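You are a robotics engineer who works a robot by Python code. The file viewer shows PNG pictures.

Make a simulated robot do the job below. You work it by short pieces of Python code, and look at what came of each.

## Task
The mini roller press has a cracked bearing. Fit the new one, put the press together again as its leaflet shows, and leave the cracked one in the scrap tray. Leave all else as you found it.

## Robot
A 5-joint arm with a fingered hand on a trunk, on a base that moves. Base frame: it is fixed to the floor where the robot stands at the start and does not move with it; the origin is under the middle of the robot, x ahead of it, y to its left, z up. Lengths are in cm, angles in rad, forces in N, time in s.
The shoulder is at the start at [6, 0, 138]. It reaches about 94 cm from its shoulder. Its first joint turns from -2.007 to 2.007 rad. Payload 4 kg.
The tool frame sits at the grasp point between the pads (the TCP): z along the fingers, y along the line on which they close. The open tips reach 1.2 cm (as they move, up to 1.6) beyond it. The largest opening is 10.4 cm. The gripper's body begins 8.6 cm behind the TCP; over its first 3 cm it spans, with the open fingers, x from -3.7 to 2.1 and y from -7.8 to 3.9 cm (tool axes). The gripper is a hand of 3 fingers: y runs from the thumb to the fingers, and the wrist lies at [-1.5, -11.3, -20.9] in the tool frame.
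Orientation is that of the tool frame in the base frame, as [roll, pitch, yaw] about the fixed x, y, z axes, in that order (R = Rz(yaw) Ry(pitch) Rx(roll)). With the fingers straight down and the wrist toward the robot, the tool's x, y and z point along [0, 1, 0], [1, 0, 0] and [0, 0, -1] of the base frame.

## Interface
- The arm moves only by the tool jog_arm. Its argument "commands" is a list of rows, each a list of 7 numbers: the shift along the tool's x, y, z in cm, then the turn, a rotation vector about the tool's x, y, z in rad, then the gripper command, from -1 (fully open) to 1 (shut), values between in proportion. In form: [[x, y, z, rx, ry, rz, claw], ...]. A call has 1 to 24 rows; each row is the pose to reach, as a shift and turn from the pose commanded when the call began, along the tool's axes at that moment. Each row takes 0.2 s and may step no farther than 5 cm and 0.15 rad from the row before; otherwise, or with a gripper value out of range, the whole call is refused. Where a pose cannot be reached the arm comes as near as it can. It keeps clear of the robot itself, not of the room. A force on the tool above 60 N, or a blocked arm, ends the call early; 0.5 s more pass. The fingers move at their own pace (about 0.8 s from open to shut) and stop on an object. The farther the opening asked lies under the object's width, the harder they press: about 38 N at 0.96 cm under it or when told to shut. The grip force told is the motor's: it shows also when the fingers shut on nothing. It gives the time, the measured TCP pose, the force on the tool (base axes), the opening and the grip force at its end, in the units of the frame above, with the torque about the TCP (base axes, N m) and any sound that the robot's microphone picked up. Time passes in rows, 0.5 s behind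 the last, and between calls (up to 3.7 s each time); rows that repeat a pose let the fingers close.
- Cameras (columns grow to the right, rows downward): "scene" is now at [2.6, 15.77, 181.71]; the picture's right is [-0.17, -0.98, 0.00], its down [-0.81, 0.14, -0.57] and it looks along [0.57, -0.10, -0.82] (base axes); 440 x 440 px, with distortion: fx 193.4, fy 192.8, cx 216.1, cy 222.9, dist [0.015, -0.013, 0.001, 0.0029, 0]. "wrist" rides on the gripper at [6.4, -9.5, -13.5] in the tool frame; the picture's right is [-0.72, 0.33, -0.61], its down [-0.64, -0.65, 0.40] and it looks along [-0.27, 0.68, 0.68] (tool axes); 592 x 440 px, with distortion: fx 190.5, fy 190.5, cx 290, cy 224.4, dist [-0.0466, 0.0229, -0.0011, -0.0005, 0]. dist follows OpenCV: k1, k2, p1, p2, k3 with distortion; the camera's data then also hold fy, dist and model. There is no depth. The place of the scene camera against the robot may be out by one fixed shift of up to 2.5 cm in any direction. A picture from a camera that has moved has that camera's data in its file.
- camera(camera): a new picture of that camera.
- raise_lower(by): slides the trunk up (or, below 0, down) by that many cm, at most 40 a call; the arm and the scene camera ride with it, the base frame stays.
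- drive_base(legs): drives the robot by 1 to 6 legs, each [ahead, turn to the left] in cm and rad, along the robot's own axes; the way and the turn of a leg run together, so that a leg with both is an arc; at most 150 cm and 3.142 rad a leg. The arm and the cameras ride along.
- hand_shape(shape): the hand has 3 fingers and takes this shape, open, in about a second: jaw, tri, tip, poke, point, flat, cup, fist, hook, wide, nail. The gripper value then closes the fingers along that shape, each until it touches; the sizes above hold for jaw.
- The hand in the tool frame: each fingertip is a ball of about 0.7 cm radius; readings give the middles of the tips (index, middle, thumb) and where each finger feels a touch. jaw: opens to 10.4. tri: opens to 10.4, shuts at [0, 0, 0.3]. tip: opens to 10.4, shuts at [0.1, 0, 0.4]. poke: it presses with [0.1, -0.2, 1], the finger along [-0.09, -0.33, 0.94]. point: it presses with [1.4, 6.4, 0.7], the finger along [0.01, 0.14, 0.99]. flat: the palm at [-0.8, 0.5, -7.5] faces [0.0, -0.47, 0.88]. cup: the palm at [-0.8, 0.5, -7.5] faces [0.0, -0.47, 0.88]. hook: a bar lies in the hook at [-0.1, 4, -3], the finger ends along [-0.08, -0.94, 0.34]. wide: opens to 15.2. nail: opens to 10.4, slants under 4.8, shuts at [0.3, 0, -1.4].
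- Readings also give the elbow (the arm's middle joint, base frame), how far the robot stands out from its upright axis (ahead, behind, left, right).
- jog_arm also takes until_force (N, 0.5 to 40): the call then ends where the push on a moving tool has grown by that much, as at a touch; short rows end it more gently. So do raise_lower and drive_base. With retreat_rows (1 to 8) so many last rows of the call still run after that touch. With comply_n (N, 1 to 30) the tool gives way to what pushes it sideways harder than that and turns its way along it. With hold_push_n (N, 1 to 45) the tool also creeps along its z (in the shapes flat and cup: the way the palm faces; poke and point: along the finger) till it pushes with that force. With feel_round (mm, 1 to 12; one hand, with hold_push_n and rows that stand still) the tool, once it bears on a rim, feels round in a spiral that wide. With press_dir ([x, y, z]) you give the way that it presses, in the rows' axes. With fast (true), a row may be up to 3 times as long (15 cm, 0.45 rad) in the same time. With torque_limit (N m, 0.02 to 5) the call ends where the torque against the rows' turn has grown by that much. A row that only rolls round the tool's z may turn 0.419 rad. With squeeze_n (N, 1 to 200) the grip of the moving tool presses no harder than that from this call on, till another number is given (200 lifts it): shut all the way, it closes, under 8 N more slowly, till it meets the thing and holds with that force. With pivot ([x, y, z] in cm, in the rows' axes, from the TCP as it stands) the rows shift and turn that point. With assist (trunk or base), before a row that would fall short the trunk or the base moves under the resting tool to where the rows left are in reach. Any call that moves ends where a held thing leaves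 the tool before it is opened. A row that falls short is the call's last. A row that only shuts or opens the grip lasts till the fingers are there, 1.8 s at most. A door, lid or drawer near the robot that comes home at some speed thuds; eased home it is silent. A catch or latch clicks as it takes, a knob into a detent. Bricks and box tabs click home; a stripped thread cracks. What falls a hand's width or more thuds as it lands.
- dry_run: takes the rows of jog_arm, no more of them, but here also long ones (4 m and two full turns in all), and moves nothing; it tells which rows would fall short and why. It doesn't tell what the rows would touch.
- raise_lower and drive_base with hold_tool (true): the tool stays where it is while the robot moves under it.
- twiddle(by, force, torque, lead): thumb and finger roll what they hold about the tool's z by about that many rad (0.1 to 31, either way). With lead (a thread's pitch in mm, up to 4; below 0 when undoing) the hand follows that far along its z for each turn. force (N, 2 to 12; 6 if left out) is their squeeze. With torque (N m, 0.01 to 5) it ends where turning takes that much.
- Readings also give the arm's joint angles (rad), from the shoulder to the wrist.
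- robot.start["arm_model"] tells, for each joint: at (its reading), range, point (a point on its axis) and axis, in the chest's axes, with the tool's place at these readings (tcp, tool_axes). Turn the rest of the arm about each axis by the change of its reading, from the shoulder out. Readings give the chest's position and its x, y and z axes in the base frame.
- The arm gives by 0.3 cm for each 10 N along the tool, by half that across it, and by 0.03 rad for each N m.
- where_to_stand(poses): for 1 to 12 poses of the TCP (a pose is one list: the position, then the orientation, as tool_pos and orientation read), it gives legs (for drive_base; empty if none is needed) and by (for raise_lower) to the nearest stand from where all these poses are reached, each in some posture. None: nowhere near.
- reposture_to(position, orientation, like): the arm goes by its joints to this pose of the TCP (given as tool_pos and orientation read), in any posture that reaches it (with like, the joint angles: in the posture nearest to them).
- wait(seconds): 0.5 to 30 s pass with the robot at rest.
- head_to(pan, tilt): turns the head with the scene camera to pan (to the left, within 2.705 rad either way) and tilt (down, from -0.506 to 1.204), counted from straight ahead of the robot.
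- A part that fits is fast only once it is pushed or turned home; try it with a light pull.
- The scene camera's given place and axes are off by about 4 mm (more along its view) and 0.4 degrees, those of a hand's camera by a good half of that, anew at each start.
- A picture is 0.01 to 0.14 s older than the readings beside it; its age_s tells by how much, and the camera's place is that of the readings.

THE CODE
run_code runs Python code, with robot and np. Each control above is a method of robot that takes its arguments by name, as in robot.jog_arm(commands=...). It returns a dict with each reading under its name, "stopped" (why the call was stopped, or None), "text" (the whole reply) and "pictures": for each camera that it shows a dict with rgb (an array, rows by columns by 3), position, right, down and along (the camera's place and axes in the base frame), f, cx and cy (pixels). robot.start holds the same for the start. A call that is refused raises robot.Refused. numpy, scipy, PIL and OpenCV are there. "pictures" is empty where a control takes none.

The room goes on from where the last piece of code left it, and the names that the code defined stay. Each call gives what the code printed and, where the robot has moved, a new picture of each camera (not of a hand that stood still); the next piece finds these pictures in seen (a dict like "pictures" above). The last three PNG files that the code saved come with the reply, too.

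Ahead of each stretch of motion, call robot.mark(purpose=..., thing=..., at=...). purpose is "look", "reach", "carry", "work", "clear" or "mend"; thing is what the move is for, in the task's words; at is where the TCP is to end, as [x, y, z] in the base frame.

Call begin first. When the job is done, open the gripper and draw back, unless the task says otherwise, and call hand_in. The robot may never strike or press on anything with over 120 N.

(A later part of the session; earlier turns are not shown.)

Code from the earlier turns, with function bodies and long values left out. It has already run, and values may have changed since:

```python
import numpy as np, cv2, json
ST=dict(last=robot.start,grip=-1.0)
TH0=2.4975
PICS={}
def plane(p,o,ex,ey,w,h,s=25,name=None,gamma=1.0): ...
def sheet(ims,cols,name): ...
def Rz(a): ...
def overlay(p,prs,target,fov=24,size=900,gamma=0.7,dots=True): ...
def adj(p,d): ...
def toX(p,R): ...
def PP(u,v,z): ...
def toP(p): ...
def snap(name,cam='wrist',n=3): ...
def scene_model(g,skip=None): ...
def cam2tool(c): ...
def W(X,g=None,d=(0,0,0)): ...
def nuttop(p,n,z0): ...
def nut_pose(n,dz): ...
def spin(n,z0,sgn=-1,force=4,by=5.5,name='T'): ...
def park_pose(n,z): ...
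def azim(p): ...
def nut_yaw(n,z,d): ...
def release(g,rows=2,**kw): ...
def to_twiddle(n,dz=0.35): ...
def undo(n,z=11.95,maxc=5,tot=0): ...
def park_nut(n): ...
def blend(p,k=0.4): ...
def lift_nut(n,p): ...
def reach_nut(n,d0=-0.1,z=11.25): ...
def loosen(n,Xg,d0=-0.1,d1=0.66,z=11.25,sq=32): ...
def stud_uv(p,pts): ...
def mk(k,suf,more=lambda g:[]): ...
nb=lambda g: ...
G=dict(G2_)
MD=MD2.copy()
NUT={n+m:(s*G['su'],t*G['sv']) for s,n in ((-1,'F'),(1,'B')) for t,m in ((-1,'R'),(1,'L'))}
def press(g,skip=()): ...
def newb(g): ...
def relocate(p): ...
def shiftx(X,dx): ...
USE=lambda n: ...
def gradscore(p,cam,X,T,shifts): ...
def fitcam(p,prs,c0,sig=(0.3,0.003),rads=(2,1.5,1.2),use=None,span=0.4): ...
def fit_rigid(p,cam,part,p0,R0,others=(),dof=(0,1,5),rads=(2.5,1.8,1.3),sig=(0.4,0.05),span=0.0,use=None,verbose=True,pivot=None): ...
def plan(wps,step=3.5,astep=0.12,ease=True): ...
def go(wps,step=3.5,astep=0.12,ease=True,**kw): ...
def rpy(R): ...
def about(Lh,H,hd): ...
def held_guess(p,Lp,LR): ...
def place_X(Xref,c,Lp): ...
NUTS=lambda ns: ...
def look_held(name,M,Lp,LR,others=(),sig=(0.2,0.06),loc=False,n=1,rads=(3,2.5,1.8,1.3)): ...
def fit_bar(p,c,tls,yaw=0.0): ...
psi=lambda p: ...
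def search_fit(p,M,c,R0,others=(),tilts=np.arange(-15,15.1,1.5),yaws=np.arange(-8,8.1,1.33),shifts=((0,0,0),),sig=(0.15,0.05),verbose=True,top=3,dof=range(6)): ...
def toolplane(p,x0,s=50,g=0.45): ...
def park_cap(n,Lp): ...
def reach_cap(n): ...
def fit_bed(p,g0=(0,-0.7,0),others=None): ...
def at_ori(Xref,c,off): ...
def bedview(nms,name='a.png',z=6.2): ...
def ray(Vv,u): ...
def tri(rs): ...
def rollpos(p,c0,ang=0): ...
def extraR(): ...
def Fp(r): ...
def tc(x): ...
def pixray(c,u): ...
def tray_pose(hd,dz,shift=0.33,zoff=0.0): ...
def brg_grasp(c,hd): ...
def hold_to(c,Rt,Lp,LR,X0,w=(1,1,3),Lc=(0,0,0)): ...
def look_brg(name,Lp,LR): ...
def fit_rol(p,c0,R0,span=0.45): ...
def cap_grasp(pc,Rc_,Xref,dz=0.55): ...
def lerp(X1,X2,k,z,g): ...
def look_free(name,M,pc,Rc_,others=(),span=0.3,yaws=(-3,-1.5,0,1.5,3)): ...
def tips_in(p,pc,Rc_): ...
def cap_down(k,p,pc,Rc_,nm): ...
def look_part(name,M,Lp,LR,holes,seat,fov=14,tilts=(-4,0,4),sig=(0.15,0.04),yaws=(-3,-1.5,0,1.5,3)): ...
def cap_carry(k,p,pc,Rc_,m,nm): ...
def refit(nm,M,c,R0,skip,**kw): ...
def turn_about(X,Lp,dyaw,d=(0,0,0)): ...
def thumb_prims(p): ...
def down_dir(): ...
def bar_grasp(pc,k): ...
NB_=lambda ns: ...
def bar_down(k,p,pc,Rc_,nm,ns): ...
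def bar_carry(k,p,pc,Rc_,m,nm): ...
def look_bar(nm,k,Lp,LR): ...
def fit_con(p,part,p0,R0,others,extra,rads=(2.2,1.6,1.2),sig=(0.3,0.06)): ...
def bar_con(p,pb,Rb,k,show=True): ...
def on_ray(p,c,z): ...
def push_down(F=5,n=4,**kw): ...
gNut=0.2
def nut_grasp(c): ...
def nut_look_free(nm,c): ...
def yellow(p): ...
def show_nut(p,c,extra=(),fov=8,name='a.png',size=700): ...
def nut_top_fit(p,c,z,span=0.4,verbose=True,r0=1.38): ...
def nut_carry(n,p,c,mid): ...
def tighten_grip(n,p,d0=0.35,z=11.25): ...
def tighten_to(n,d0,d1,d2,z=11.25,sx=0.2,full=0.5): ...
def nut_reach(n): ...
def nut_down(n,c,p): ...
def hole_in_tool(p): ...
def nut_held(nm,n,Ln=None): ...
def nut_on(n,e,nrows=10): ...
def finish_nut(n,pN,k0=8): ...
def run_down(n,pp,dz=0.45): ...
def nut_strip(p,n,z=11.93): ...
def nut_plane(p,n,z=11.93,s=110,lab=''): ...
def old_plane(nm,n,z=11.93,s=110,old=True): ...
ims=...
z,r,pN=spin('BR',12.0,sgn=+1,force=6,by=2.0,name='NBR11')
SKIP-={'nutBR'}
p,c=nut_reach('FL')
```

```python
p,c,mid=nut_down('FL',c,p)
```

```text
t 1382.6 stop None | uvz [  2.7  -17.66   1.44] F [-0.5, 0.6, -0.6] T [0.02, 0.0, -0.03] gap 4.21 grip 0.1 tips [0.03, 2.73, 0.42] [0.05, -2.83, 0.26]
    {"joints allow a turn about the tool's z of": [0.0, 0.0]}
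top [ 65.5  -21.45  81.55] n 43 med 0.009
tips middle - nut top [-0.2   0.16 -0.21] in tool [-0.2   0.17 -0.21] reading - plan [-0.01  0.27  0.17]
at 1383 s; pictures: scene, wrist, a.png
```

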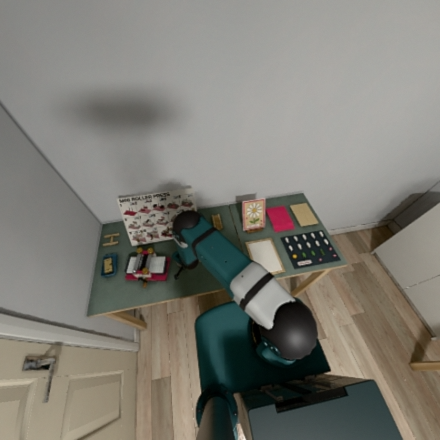

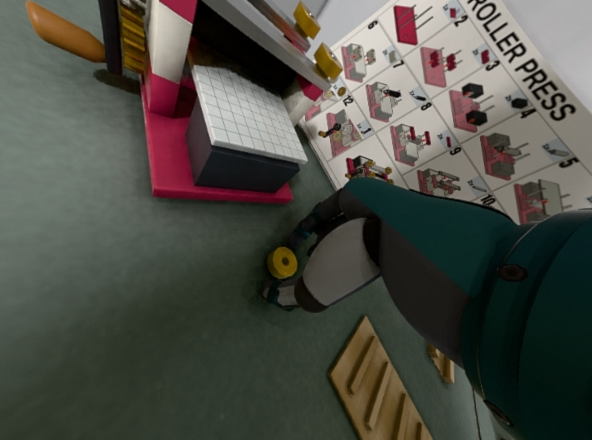

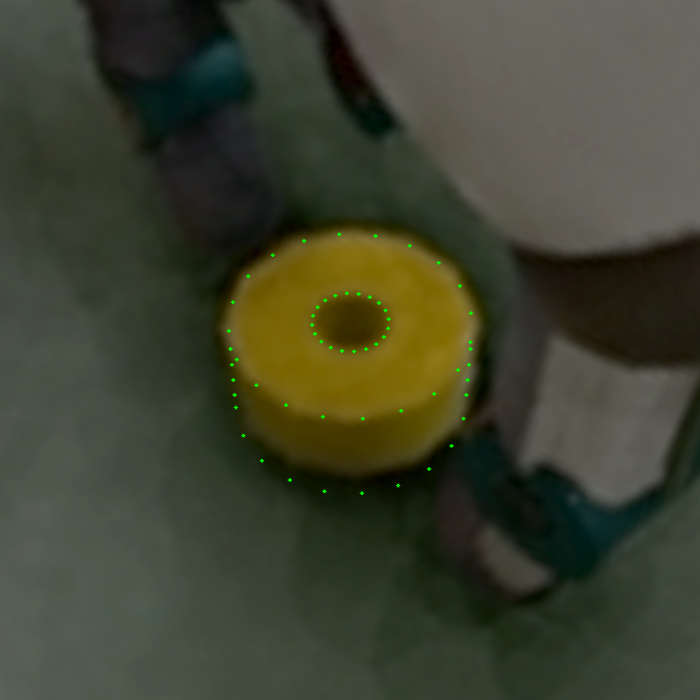

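```python
pp,e,ef,Ln=nut_carry('FL',p,c,mid)
```

```text
t 1383.0 stop None | uvz [  3.03 -17.75   1.38] F [0.0, 1.0, 0.9] T [0.02, 0.01, 0.02] gap 4.21 grip 0.0 tips [0.03, 2.73, 0.42] [0.05, -2.83, 0.26]
    {"joints allow a turn about the tool's z of": [0.0, 0.0]}
t 1384.7 stop None | uvz [  3.03 -17.76   1.38] F [0.6, 1.4, 0.5] T [0.02, -0.01, 0.01] gap 2.34 grip 6.5 tips [0.04, 1.84, 0.35] [0.04, -1.8, 0.31]
    {'mean force': [-0.03, -0.06, 0.05], 'touch': [[-0.01, 1.21, 0.48], None, [0.13, -1.27, 0.34]], "joints allow a turn about the tool's z of": [0.0, 0.0]}
t 1385.3 stop None | uvz [  3.04 -17.75   1.38] F [-0.2, -0.3, -0.3] T [-0.03, 0.02, 0.01] gap 2.34 grip 7.4 tips [0.04, 1.84, 0.35] [0.04, -1.8, 0.31]
    {'mean force': [-0.38, 0.18, 0.05], 'touch': [[-0.06, 1.35, 0.37], None, [0.11, -1.27, 0.33]], "joints allow a turn about the tool's z of": [0.0, 0.0]}
t 1388.4 stop None | uvz [-5.51  2.84 14.06] F [-0.4, -0.4, -1.2] T [-0.03, 0.02, 0.01] gap 2.34 grip 6.8 tips [0.04, 1.84, 0.35] [0.04, -1.8, 0.31]
    {'touch': [[0.06, 1.3, 0.34], None, [0.16, -1.35, 0.27]], "joints allow a turn about the tool's z of": [0.0, 0.0]}
t 1388.6 stop None | uvz [-5.53  2.84 14.06] F [0.4, 0.4, -0.3] T [-0.01, 0.02, 0.02] gap 2.34 grip 6.6 tips [0.04, 1.84, 0.35] [0.04, -1.8, 0.31]
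    {'mean force': [-0.43, 0.27, 0.35], 'touch': [[-0.07, 1.26, 0.49], None, [0.06, -1.16, 0.27]], "joints allow a turn about the tool's z of": [0.0, 0.0]}
locate n 346 med 0.34 uvz [-5.8   2.89 14.05] vs plan [-0.26 -0.02  0.01] [-0.76 -0.88] vs reading [-0.26  0.05 -0.01] cam corr [-0.04 -0.05  0.06] [-0.42 -1.1  -0.94]
hole in tool [0.   0.02 0.16] error [-0.2   0.02 13.9 ] by fingers alone [-0.2   0.02 14.05]
at 1389 s; pictures: scene, wrist, a.png
```

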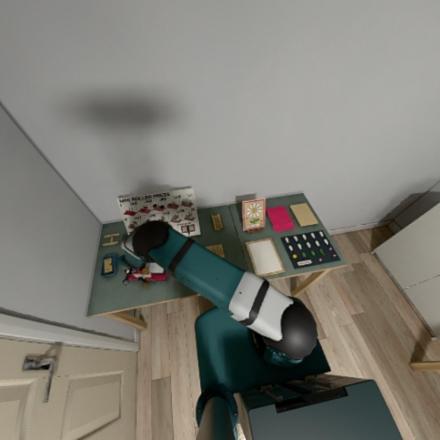

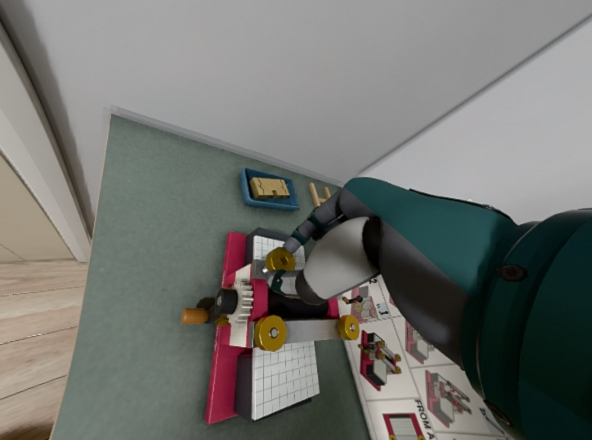

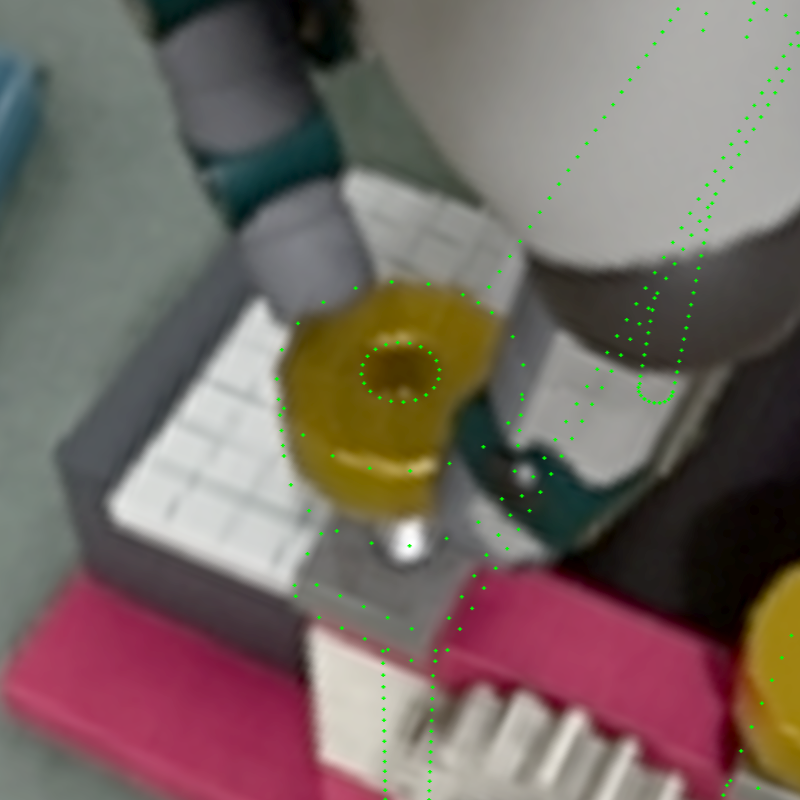

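```python
pp,e,ef=nut_on('FL',e)
```

```text
t 1389.4 stop None | uvz [-5.5   2.88 13.96] F [0.1, -0.2, 0.0] T [-0.01, -0.01, 0.03] gap 2.34 grip 6.8 tips [0.04, 1.84, 0.35] [0.04, -1.8, 0.31]
    {'touch': [[0.03, 1.29, 0.42], None, [0.13, -1.17, 0.3]], "joints allow a turn about the tool's z of": [0.0, 0.0]}
t 1391.7 stop None | uvz [-5.48  2.96 12.7 ] F [-1.6, -1.1, -0.2] T [-0.03, 0.04, 0.03] gap 2.33 grip 7.3 tips [0.04, 1.84, 0.35] [0.02, -1.9, 0.23]
    {'mean force': [-0.3, -0.28, -0.17], 'touch': [[0.02, 1.35, 0.42], None, [0.12, -1.32, 0.3]], "joints allow a turn about the tool's z of": [0.0, 0.0]}
[-0.1  -0.4  -0.17]
locate n 361 med 0.34 uvz [-5.57  3.03 12.64] vs plan [-0.09  0.07 -0.06] [ 0.45 -0.2 ] vs reading [-0.09  0.07 -0.06] cam corr [-0.06 -0.1  -0.02] [-1.57  0.77 -2.19]
hole in tool [-0.03 -0.03  0.23] error [ 0.03  0.09 12.41] by fingers alone [ 0.    0.1  12.64]
at 1394 s; pictures: scene, wrist, a.png
```

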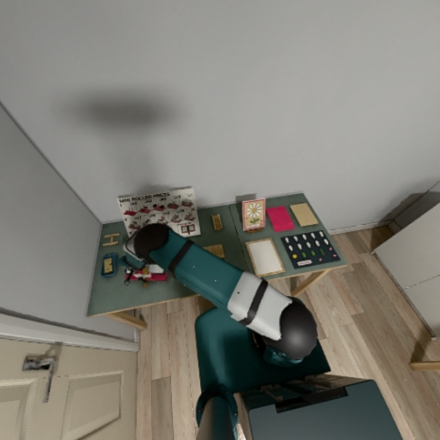

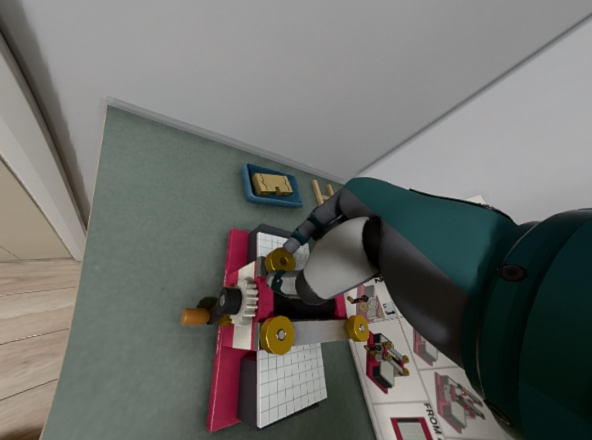

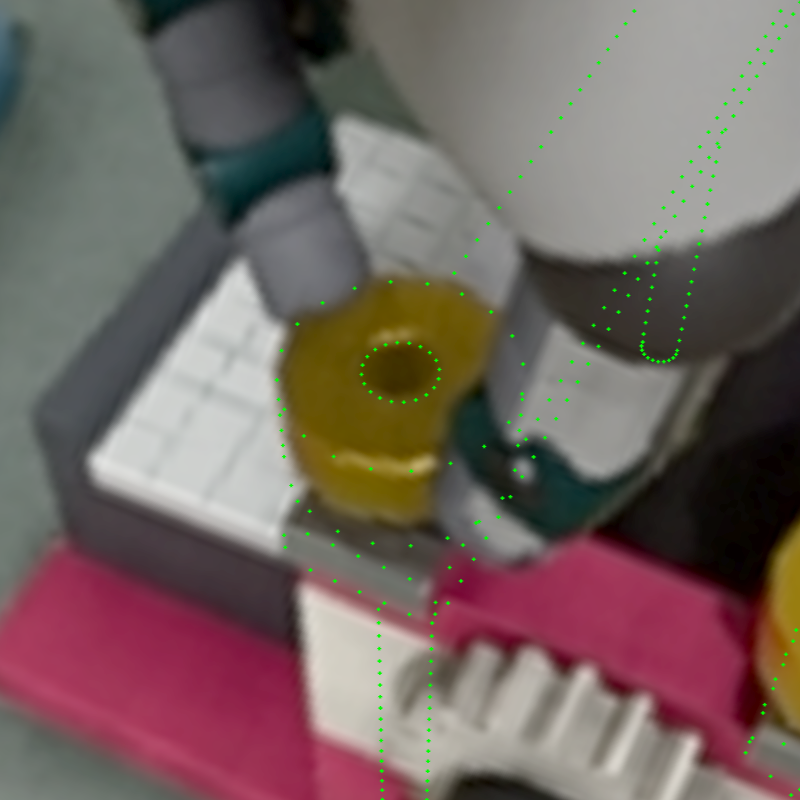

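```python
pN,ok=run_down('FL',pp);print(ok)
```

```text
t 1395.9 stop None | uvz [-5.26  2.83 11.91] F [0.1, 0.1, 0.0] T [-0.03, -0.02, 0.02] gap 3.68 grip 0.0 tips [0.01, 2.49, 0.39] [0.01, -2.66, 0.33]
    {"joints allow a turn about the tool's z of": [0.0, 0.0]}
locate n 355 med 0.36 uvz [-5.54  2.94 11.93] vs plan [ 0.02 -0.   -0.02] [-0.82  2.38] vs reading [-0.28  0.11  0.02] cam corr [-0.2  -0.13  0.05] [-0.38  0.23 -4.08]
top before 12.4
t 1420.6 rolled 7.016 11 None gap 2.46 top 12.22 tool [-5.55  2.89 11.93]
t 1445.4 rolled 6.999 11 None gap 2.68 top 12.03 tool [-5.54  2.92 11.82]
True
at 1445 s; pictures: scene, wrist
```

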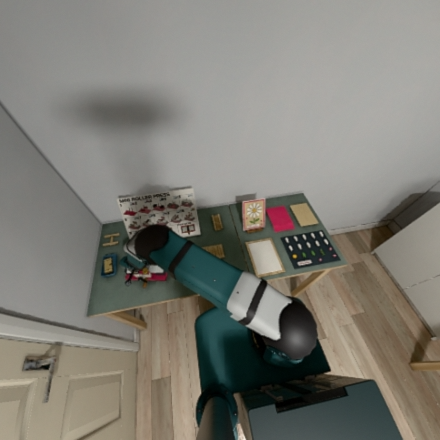

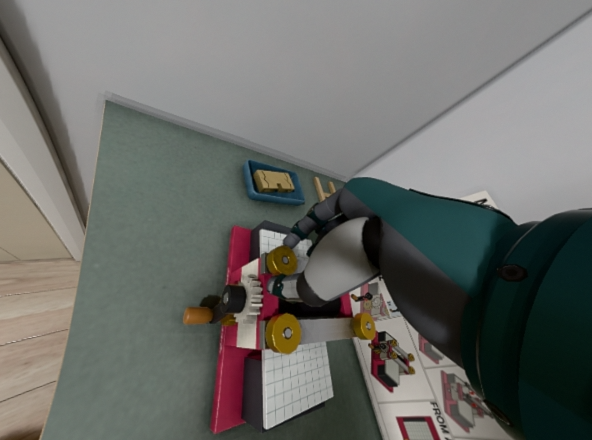

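```python
pN=finish_nut('FL',pN)
print(ST['last']['text'])
```

```text
t 1446.0 stop None | uvz [-5.47  2.75 11.88] F [0.0, 0.7, 0.3] T [0.0, 0.01, 0.02] gap 3.56 grip 0.0 tips [0.02, 2.54, 0.44] [0.05, -2.55, 0.34]
    {"joints allow a turn about the tool's z of": [0.0, 0.0]}
t 1464.9 rolled 5.847 8 it turns too hard, or the strokes slip, at about 0.14 N m gap 3.08 top 11.9 tool [-5.51  2.89 11.73]
clock: 1464.9
tool_pos: [69.58, 0.28, 91.88]
orientation: [-3.141, -0.002, 2.087]
contact_force: [0.1, 0.5, 0.0]
mean force: [0.94, 0.56, 0.04]
wrist_torque: [-0.01, -0.02, 0.04]
finger_gap: 3.08
finger_force: 0.1
shape: tip
fingertips: [[0.01, 2.22, 0.37], [-0.8, -0.28, -4.66], [0.17, -2.41, 0.36]]
joint angles: [-0.88, 1.304, 0.0, 1.382, 0.0, -0.19, 0.003]
elbow: [44.03, -16.0, 143.02]
trunk travel left (down, up): [-89.1, 9.9]
robot x, y, heading: [9.26, -30.84, -0.364]
stands out: [50.0, 28.6, 54.6, 32.6]
chest position: [9.02, -30.83, 137.74]
chest axes: [[0.9357, -0.3528, -0.0001], [0.3528, 0.9357, -0.0001], [0.0002, 0.0001, 1.0]]
head pan, tilt: [-0.175, 0.958]
fingers rolled: 5.847
strokes: 8
stopped: it turns too hard, or the strokes slip, at about 0.14 N m
at 1465 s; pictures: scene, wrist, a.png
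```

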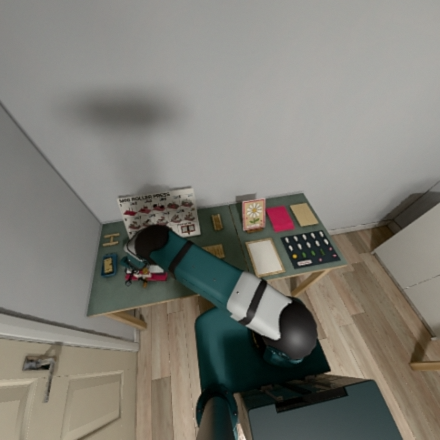

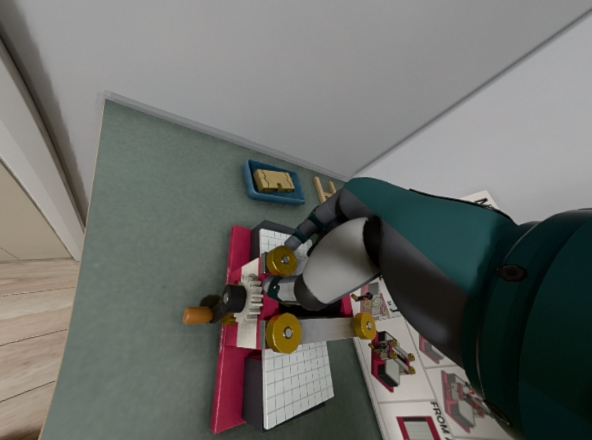

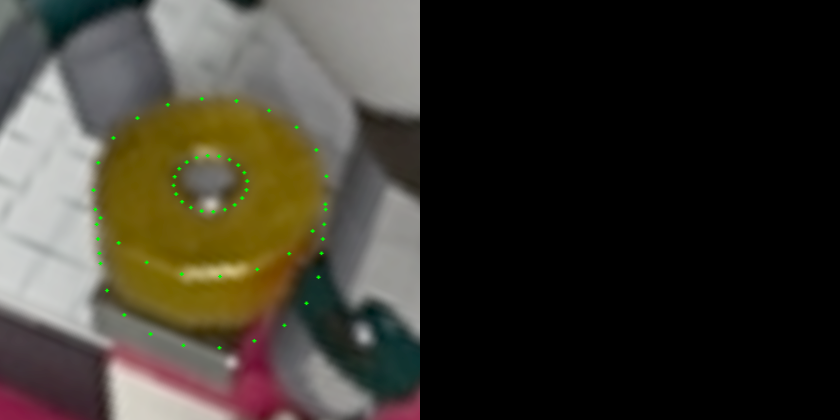

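```python
z,r,pN=spin('FL',12.0,sgn=+1,force=6,by=2.0,name='NFL10')
sheet([show_nut(PICS[nm],PP(*NUT['FL'],11.89),name=None,fov=5,size=420) for nm in ['NFL8','NFL10']],2,'a.png')
```

```text
t 1472.2 rolled 0.908 2 it turns too hard, or the strokes slip, at about 0.20 N m gap 3.47 top 11.9 tool [-5.58  2.93 11.72]
at 1472 s; pictures: scene, wrist, a.png
```

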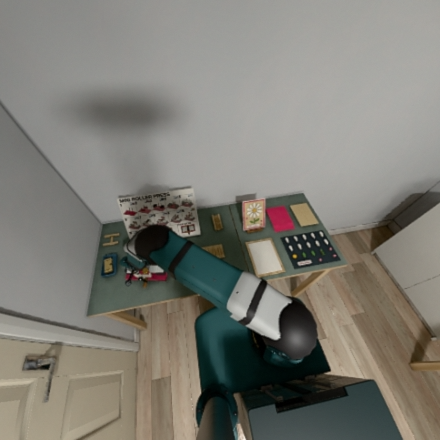

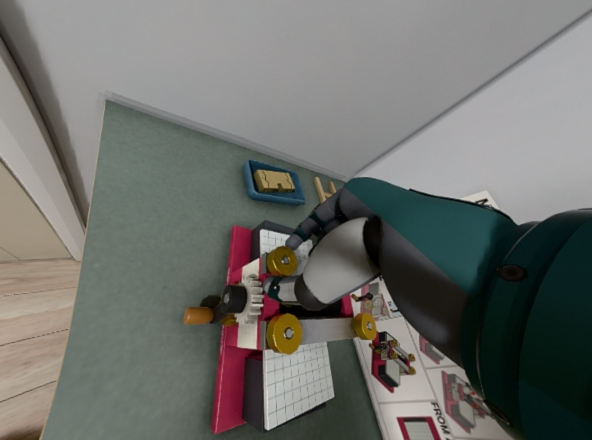

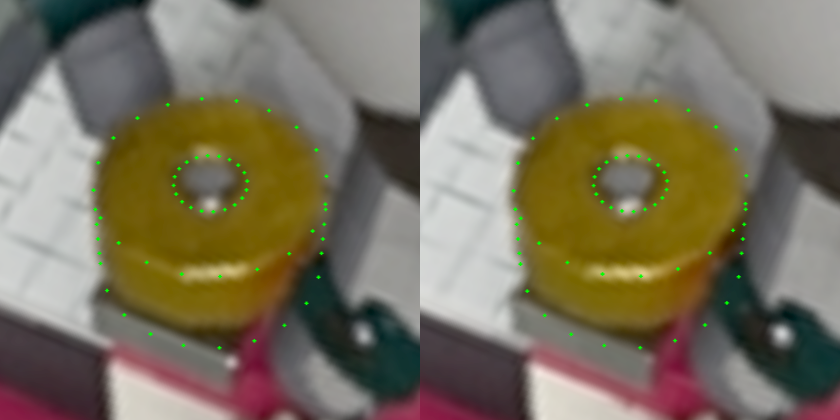

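```python
SKIP-={'nutFL'}
p=snap('FIN0',n=5)
c,x,k,med=fitcam(p,scene_model(G,SKIP),adj(p,MD),rads=(2.5,1.5,1.2));p['cam']=c;p['loc']=cam2tool(c);print(k,med)
for n in ['FL','FR','BR']:
    try: print(n,nuttop(p,n,11.95))
    except Exception as ex: print(n,ex)
print(list(PICS.keys()))
from PIL import Image
im=Image.fromarray(p['rgb']).crop((170,140,410,440)).resize((960,1200),Image.BICUBIC);im.save('a.png')
```

```text
366 0.38423249247189284
FL 11.89
FR 11.93
BR 12.03
['S0', 'W0', 'A1', 'SA', 'B1', 'SB', 'C1', 'C2', 'D1', 'D2', 'E1', 'E2', 'E3', 'E4', 'E5', 'E6', 'E7', 'E8', 'E9', 'E10', 'E11', 'E12', 'E13', 'E14', 'E15', 'E16', 'E17', 'E18', 'E19_0', 'E19_1', 'E20', 'E21', 'E22', 'E23', 'E24', 'E25', 'E26', 'E27', 'F0', 'F1', 'O0', 'O1', 'O2', 'F2', 'F3', 'N1', 'N2', 'G1', 'G2', 'TFL0', 'TFL1', 'TFL2', 'PFL', 'GBR', 'SIDE', 'TBR0', 'TBR1', 'TBR2', 'PBR', 'GBL', 'SIDE2', 'H1', 'H2', 'SIDE3', 'TBL0', 'TBL1', 'TBL2', 'H3', 'TBL3', 'PBL', 'BR0', 'BR1', 'BR2', 'BR3', 'BR4', 'BR5', 'BL0', 'BL1', 'BL2', 'BL3', 'BL4', 'CF0', 'CF1', 'CF2', 'CPF', 'C0B', 'CB2', 'CPB', 'BD0', 'c0', 's0', 'c1', 'c2', 'c3', 'r0', 'r1', 'r2', 'r3', 'r4', 'r5_0', 'r5_1', 'r5_2', 'r5_3', 'r5', 'r6', 'b0', 'b1', 'b2', 'b3', 's1', 'b4', 'b5', 'b6', 'b7', 'n0', 'n1', 'n2', 'n3', 'n4', 'n5', 'r7', 'r8', 'r9', 'r10', 'r11', 'k0', 'k1', 'k2', 'k3', 'k4', 'k5', 'k6', 'k7', 'k8', 'k9', 'k10', 'k11', 'k12', 'l0', 'l1', 'l2', 'l3', 'l4', 'l5', 'l6', 'l7', 'l8', 'm0', 'm1', 'm2', 'm3', 'm4', 'NBL0', 'NBL1', 'NBL2', 'NBL3', 'NBL4', 'NBL5', 'NBL6', 'NBL7', 'TBLa', 'TBLb', 'TBLc', 'NBL8', 'NBL9', 'NBL10', 'NBL11', 'NBL12', 's2', 'NFR0', 'NFR1', 'NFR2', 'NFR3', 'NFR4', 'NFR5', 'NFR6', 'NFR7', 'NFR8', 'NBR0', 'NBR1', 'NBR2', 'NBR3', 'NBR4', 'NBR5', 'NBR6', 'NBR8', 'NBR10', 'NBR11', 'NFL0', 'NFL1', 'NFL2', 'NFL3', 'NFL4',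 'NFL5', 'NFL6', 'NFL8', 'NFL10', 'FIN0']
at 1472 s; pictures: a.png
```

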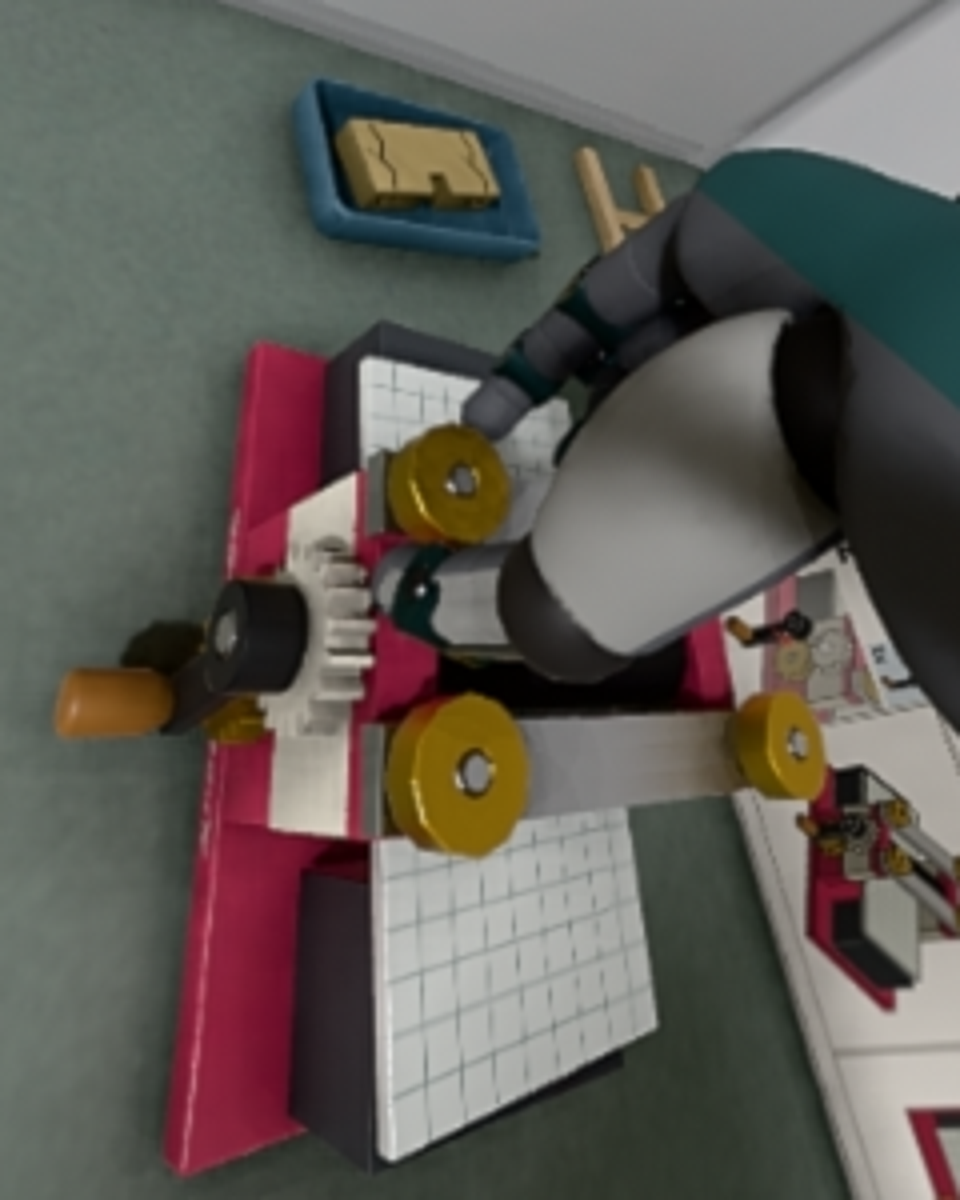

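```python
for nm in ['A1','B1','C1','C2','D1','D2','E1']:
    q=PICS[nm]
    print(nm,[k for k in q.keys()], None if 'tool' not in q else (np.round(q['tool'][0],1),np.round(toP(q['tool'][0]),1),np.round(toX(*q['tool']),2)))
print(ST['X'],TH0)
sheet([PICS[n]['rgb'] for n in ['A1','B1','C1','D1']],2,'a.png')
```

```text
A1 ['position', 'right', 'down', 'along', 'f', 'cx', 'cy', 'fy', 'dist', 'model', 'age_s', 'rgb', 'tool', '_f'] (array([ 61.9,  -9. , 100.2]), array([-7., -9., 20.]), array([ 61.91,  -9.04, 100.18,   2.14,   0.34]))
B1 ['position', 'right', 'down', 'along', 'f', 'cx', 'cy', 'fy', 'dist', 'model', 'age_s', 'rgb', 'tool'] (array([ 84.2, -19.1, 102.2]), array([17.2, -5.6, 22. ]), array([ 84.18, -19.09, 102.2 ,   1.82,  -0.67]))
C1 ['position', 'right', 'down', 'along', 'f', 'cx', 'cy', 'fy', 'dist', 'model', 'age_s', 'rgb', 'tool', '_f'] (array([ 76.9, -14.7,  98.1]), array([ 8.8, -5.8, 17.9]), array([ 76.94, -14.73,  98.09,   2.55,   0.39]))
C2 ['position', 'right', 'down', 'along', 'f', 'cx', 'cy', 'fy', 'dist', 'model', 'age_s', 'rgb', 'tool', '_f'] (array([ 54.9, -35.2,  93.6]), array([  1.1, -34.9,  13.5]), array([ 54.9 , -35.25,  93.64,   2.56,   0.44]))
D1 ['position', 'right', 'down', 'along', 'f', 'cx', 'cy', 'fy', 'dist', 'model', 'age_s', 'rgb', 'tool', '_f'] (array([ 53.7, -50.7, 112.2]), array([  8.4, -48.6,  32.1]), array([ 53.7 , -50.74, 112.24,   2.5 ,   0.  ]))
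D2 ['position', 'right', 'down', 'along', 'f', 'cx', 'cy', 'fy', 'dist', 'model', 'age_s', 'rgb', 'tool', 'tips', '_f'] (array([ 63.7, -12.8,  97. ]), array([ -3.4, -11.3,  16.8]), array([ 63.73, -12.84,  97.  ,   2.5 ,  -0.  ]))
E1 ['position', 'right', 'down', 'along', 'f', 'cx', 'cy', 'fy', 'dist', 'model', 'age_s', 'rgb', 'tool', 'tips', 'X', 'skip', '_f', 'cam', 'loc'] (array([66.2, -4.6, 94.2]), array([-5.8, -3. , 14. ]), array([66.16, -4.56, 94.17,  2.5 , -0.  ]))
[69.49  0.32 91.88  2.5   0.  ] 2.4975
at 1472 s; pictures: a.png
```

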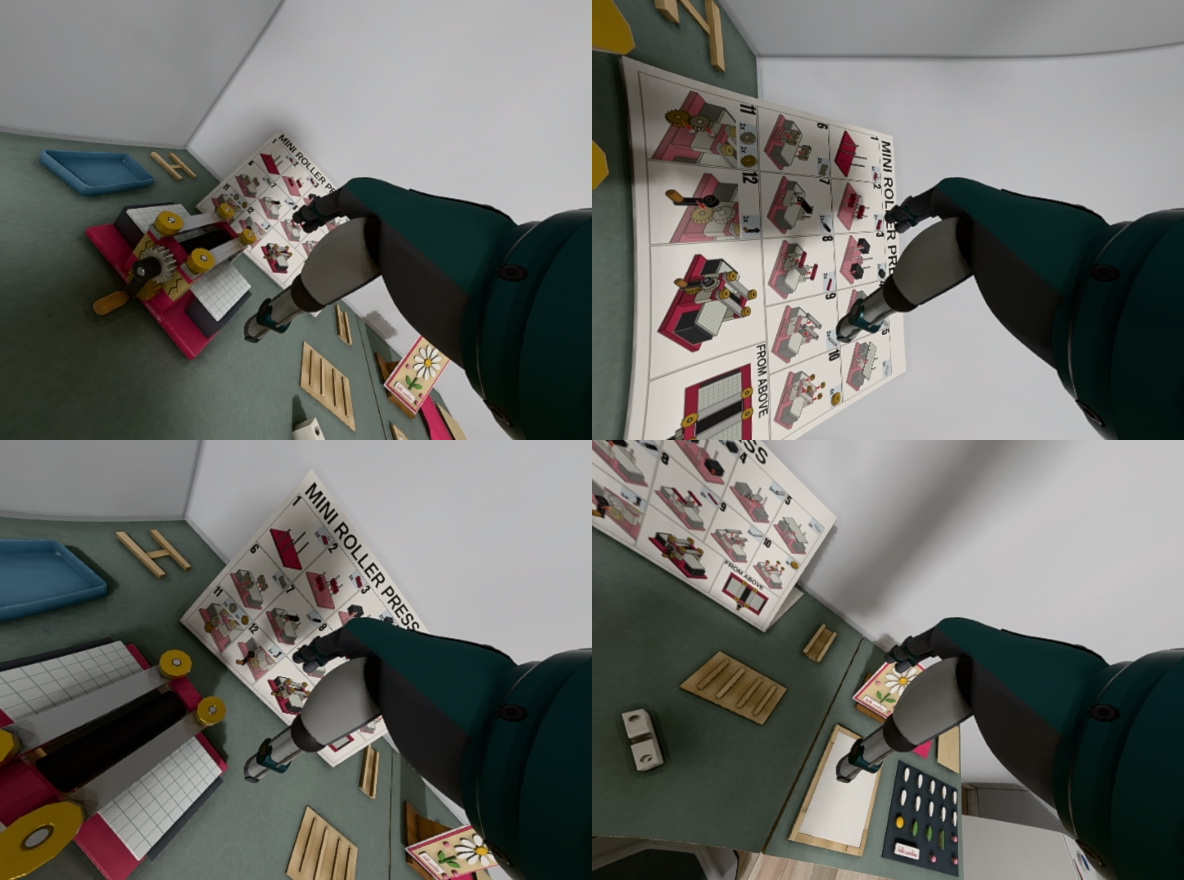

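```python
blend(p,0.6);ST['grip']=0.35
X1=ST['X'].copy();XA=toX(*PICS['A1']['tool'])
robot.mark(purpose='clear',thing='mini roller press',at=list(XA[:3]))
r=go([W(X1,0.3,(0,0,0.6)),W(X1,gNut,(0,0,2.2)),lerp(X1,XA,0.1,95.8,-0.3),lerp(X1,XA,0.5,98.6,-1),W(XA,-1)],step=[1.0,1.6,2.5,2.8,2.8])
pF=snap('FIN1',n=5)
c,x,k,med=fitcam(pF,scene_model(G,SKIP),adj(pF,MD),rads=(3.5,2.5,1.5,1.2));pF['cam']=c;pF['loc']=cam2tool(c);print(k,med)
a=np.array(Image.fromarray(PICS['A1']['rgb']).crop((30,130,300,370)).resize((810,720),Image.BICUBIC))
b=np.array(Image.fromarray(pF['rgb']).crop((30,130,300,370)).resize((810,720),Image.BICUBIC))
gm=lambda im:(255*(im/255.)**0.7).astype(np.uint8)
sheet([gm(a),gm(b)],2,'a.png')
```

```text
t 1474.3 stop None | uvz [-6.84 -9.2  20.08] F [0.3, 0.3, 0.0] T [-0.01, -0.01, -0.01] gap 10.42 grip 0.0 tips [-0.09, 6.01, 0.18] [0.03, -5.96, 0.1]
    {"joints allow a turn about the tool's z of": [0.0, 0.0]}
597 0.32194428195132707
at 1474 s; pictures: scene, wrist, a.png
```

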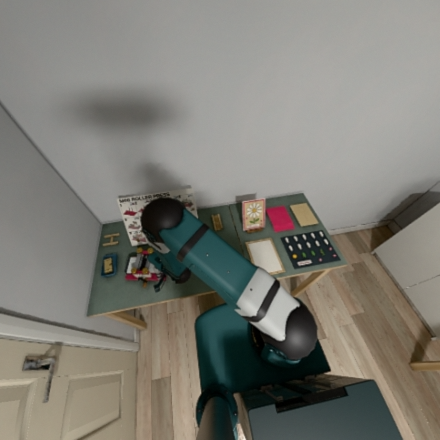

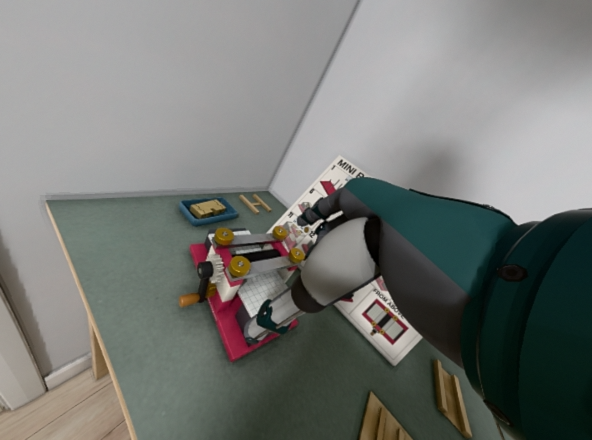

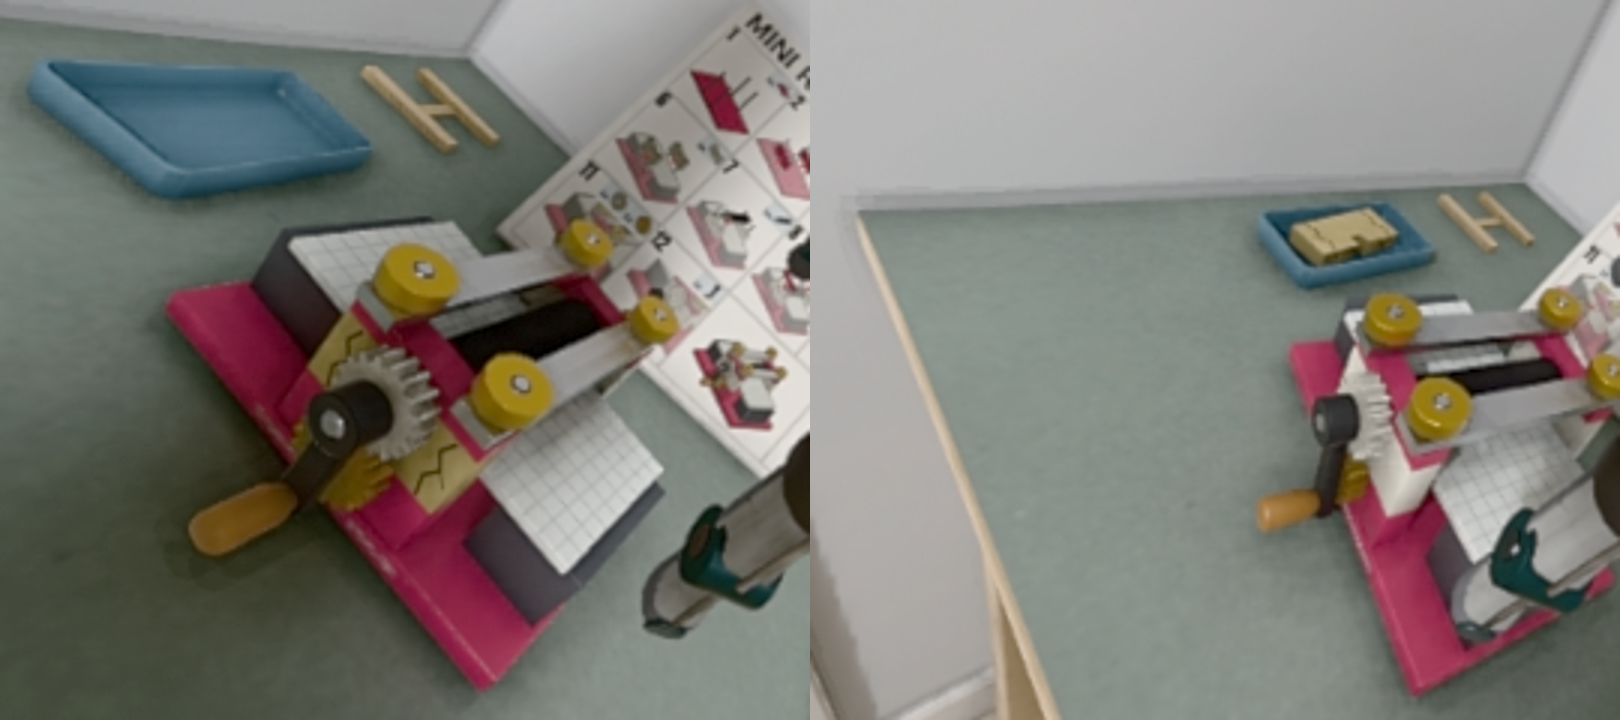

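```python
try:
    res=fit_bed(pF,(0,0,0));print(res if not isinstance(res,tuple) else [np.round(x,2) if isinstance(x,np.ndarray) else x for x in res])
except Exception as ex: print('ERR',ex)
for n in NUT: print(n,nuttop(pF,n,11.95))
cc=dict(pF['cam']);cc['rgb']=pF['rgb']
sheet([overlay(cc,scene_model(G,SKIP),PP(0,0,6),fov=40,size=800,dots=False),overlay(cc,scene_model(G,SKIP),PP(0,0,6),fov=40,size=800)],2,'a.png')
bedview(['FIN0','FIN1'],'b.png')
```

```text
score 6.96 pos [72.25 -5.54 86.26] uvz [-0.09 -0.53  6.08] rpy [ -0.1   -0.97 -29.49] rel. press [-0.1  -0.97  2.84]
[array([72.25, -5.54, 86.26]), array([[ 0.87,  0.49, -0.01],
       [-0.49,  0.87,  0.01],
       [ 0.02, -0.  ,  1.  ]])]
FR 12.01
FL 12.01
BR 12.09
BL 12.17
at 1474 s; pictures: a.png, b.png
```

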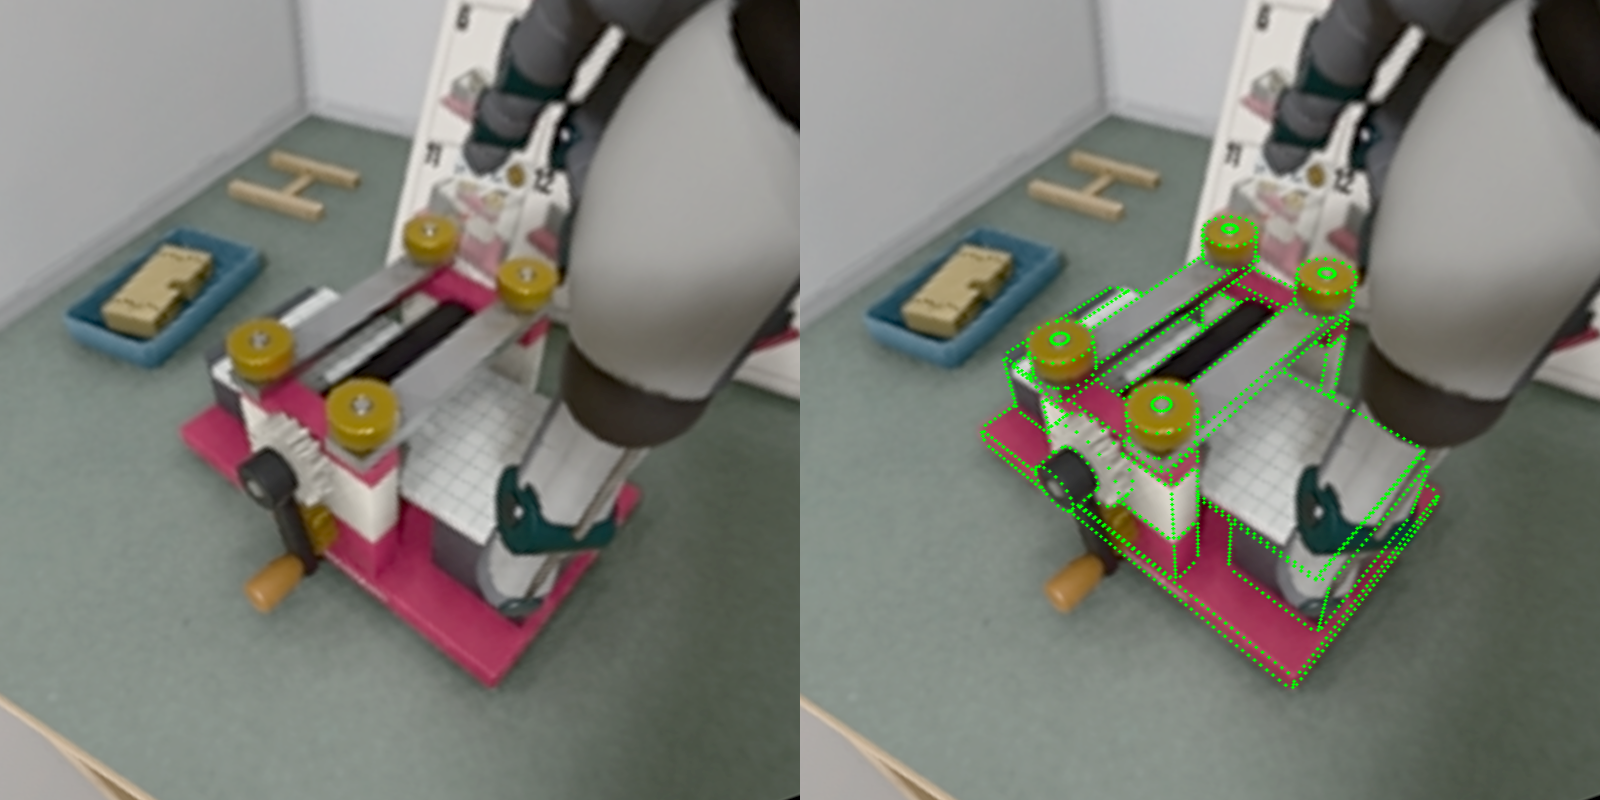

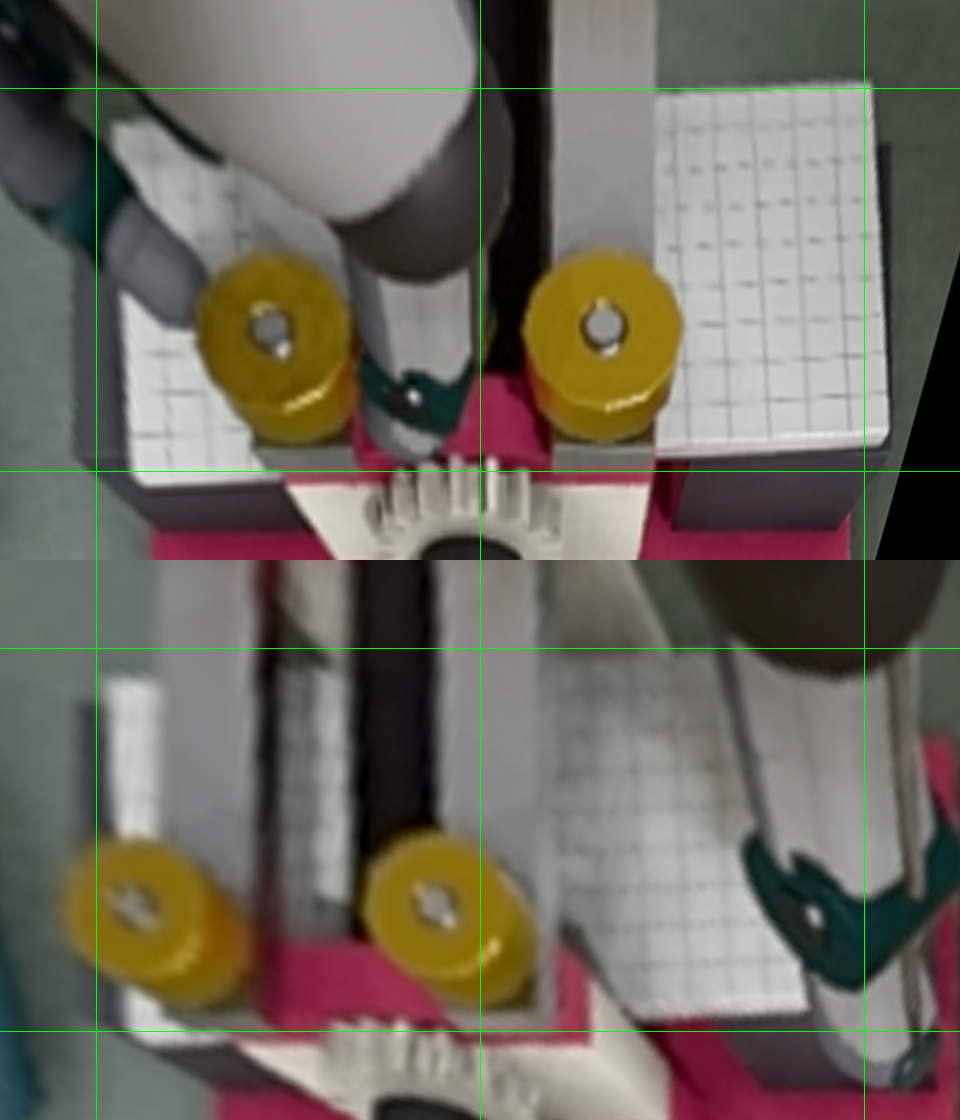

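```python
import io,contextlib,time
def bedfit(nm):
    q=PICS[nm]
    if 'cam' not in q: return None
    buf=io.StringIO()
    with contextlib.redirect_stdout(buf): res=fit_bed(q,(0,-0.3,0))
    return buf.getvalue().strip()
t0=time.time()
for nm in ['E1','n4','r9','r11','k5','k12','l8','m4','NBL4','NBL12','NFR4','NFR8','NBR4','NBR11','NFL2','NFL4','NFL6','FIN0']:
    try: print(nm,bedfit(nm))
    except Exception as ex: print(nm,'ERR',ex)
    if time.time()-t0>100: break
```

```text
E1 score 8.43 pos [72.42 -4.72 85.95] uvz [-0.39  0.25  5.77] rpy [ -0.26  -0.75 -30.24] rel. press [-0.26 -0.75  2.08]
n4 score 5.71 pos [72.42 -5.29 86.24] uvz [-0.08 -0.22  6.06] rpy [ -0.41  -1.51 -32.64] rel. press [-0.41 -1.51 -0.31]
r9 score 7.12 pos [72.55 -5.23 86.28] uvz [-0.01 -0.11  6.1 ] rpy [ -0.41  -0.32 -32.42] rel. press [-0.41 -0.32 -0.09]
r11 score 7.48 pos [72.53 -5.23 86.24] uvz [-0.03 -0.12  6.06] rpy [ -0.24  -0.35 -32.34] rel. press [-0.24 -0.35 -0.01]
k5 score 8.38 pos [72.59 -5.34 86.13] uvz [ 0.09 -0.18  5.95] rpy [ -0.44  -0.17 -32.19] rel. press [-0.44 -0.17  0.14]
k12 score 7.81 pos [72.47 -5.32 86.17] uvz [-0.03 -0.23  5.99] rpy [ -0.42  -0.67 -32.31] rel. press [-0.42 -0.67  0.01]
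l8 score 6.04 pos [72.43 -5.44 86.25] uvz [ 0.   -0.35  6.07] rpy [ -0.39  -0.12 -32.09] rel. press [-0.39 -0.12  0.23]
m4 score 7.62 pos [72.24 -5.31 86.45] uvz [-0.23 -0.34  6.27] rpy [  0.05   0.76 -31.44] rel. press [0.05 0.76 0.88]
NBL4 score 8.06 pos [72.52 -5.52 86.01] uvz [ 0.12 -0.38  5.83] rpy [  0.11  -0.59 -31.65] rel. press [ 0.11 -0.59  0.68]
NBL12 score 8.09 pos [72.48 -5.57 86.01] uvz [ 0.12 -0.43  5.83] rpy [  0.02  -0.7  -30.98] rel. press [ 0.02 -0.7   1.35]
NFR4 score 8.34 pos [72.4  -5.48 86.19] uvz [-0.   -0.4   6.01] rpy [ -0.46  -0.96 -31.2 ] rel. press [-0.46 -0.96  1.13]
NFR8 score 8.34 pos [72.4  -5.49 86.17] uvz [ 0.   -0.41  5.99] rpy [ -0.36  -1.   -30.77] rel. press [-0.36 -1.    1.56]
NBR4 score 8.29 pos [72.51 -5.54 86.02] uvz [ 0.12 -0.4   5.84] rpy [ -0.24  -0.43 -30.73] rel. press [-0.24 -0.43  1.59]
NBR11 score 8.16 pos [72.41 -5.55 86.07] uvz [ 0.05 -0.45  5.89] rpy [ -0.25  -0.16 -30.07] rel. press [-0.25 -0.16  2.25]
NFL2 score 8.19 pos [72.33 -5.56 86.12] uvz [-0.02 -0.51  5.94] rpy [  0.66  -2.29 -29.49] rel. press [ 0.66 -2.29  2.83]
NFL4 score 8.21 pos [72.32 -5.59 86.13] uvz [-0.01 -0.54  5.95] rpy [  1.    -2.15 -29.28] rel. press [ 1.   -2.15  3.04]
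NFL6 score 7.97 pos [72.3  -5.57 86.14] uvz [-0.04 -0.53  5.97] rpy [  1.01  -2.41 -28.86] rel. press [ 1.01 -2.41  3.47]
FIN0 score 8.25 pos [72.31 -5.62 86.12] uvz [-0.   -0.57  5.94] rpy [  1.07  -2.35 -28.67] rel. press [ 1.07 -2.35  3.66]
at 1474 s; pictures: none, as the robot has not moved
```

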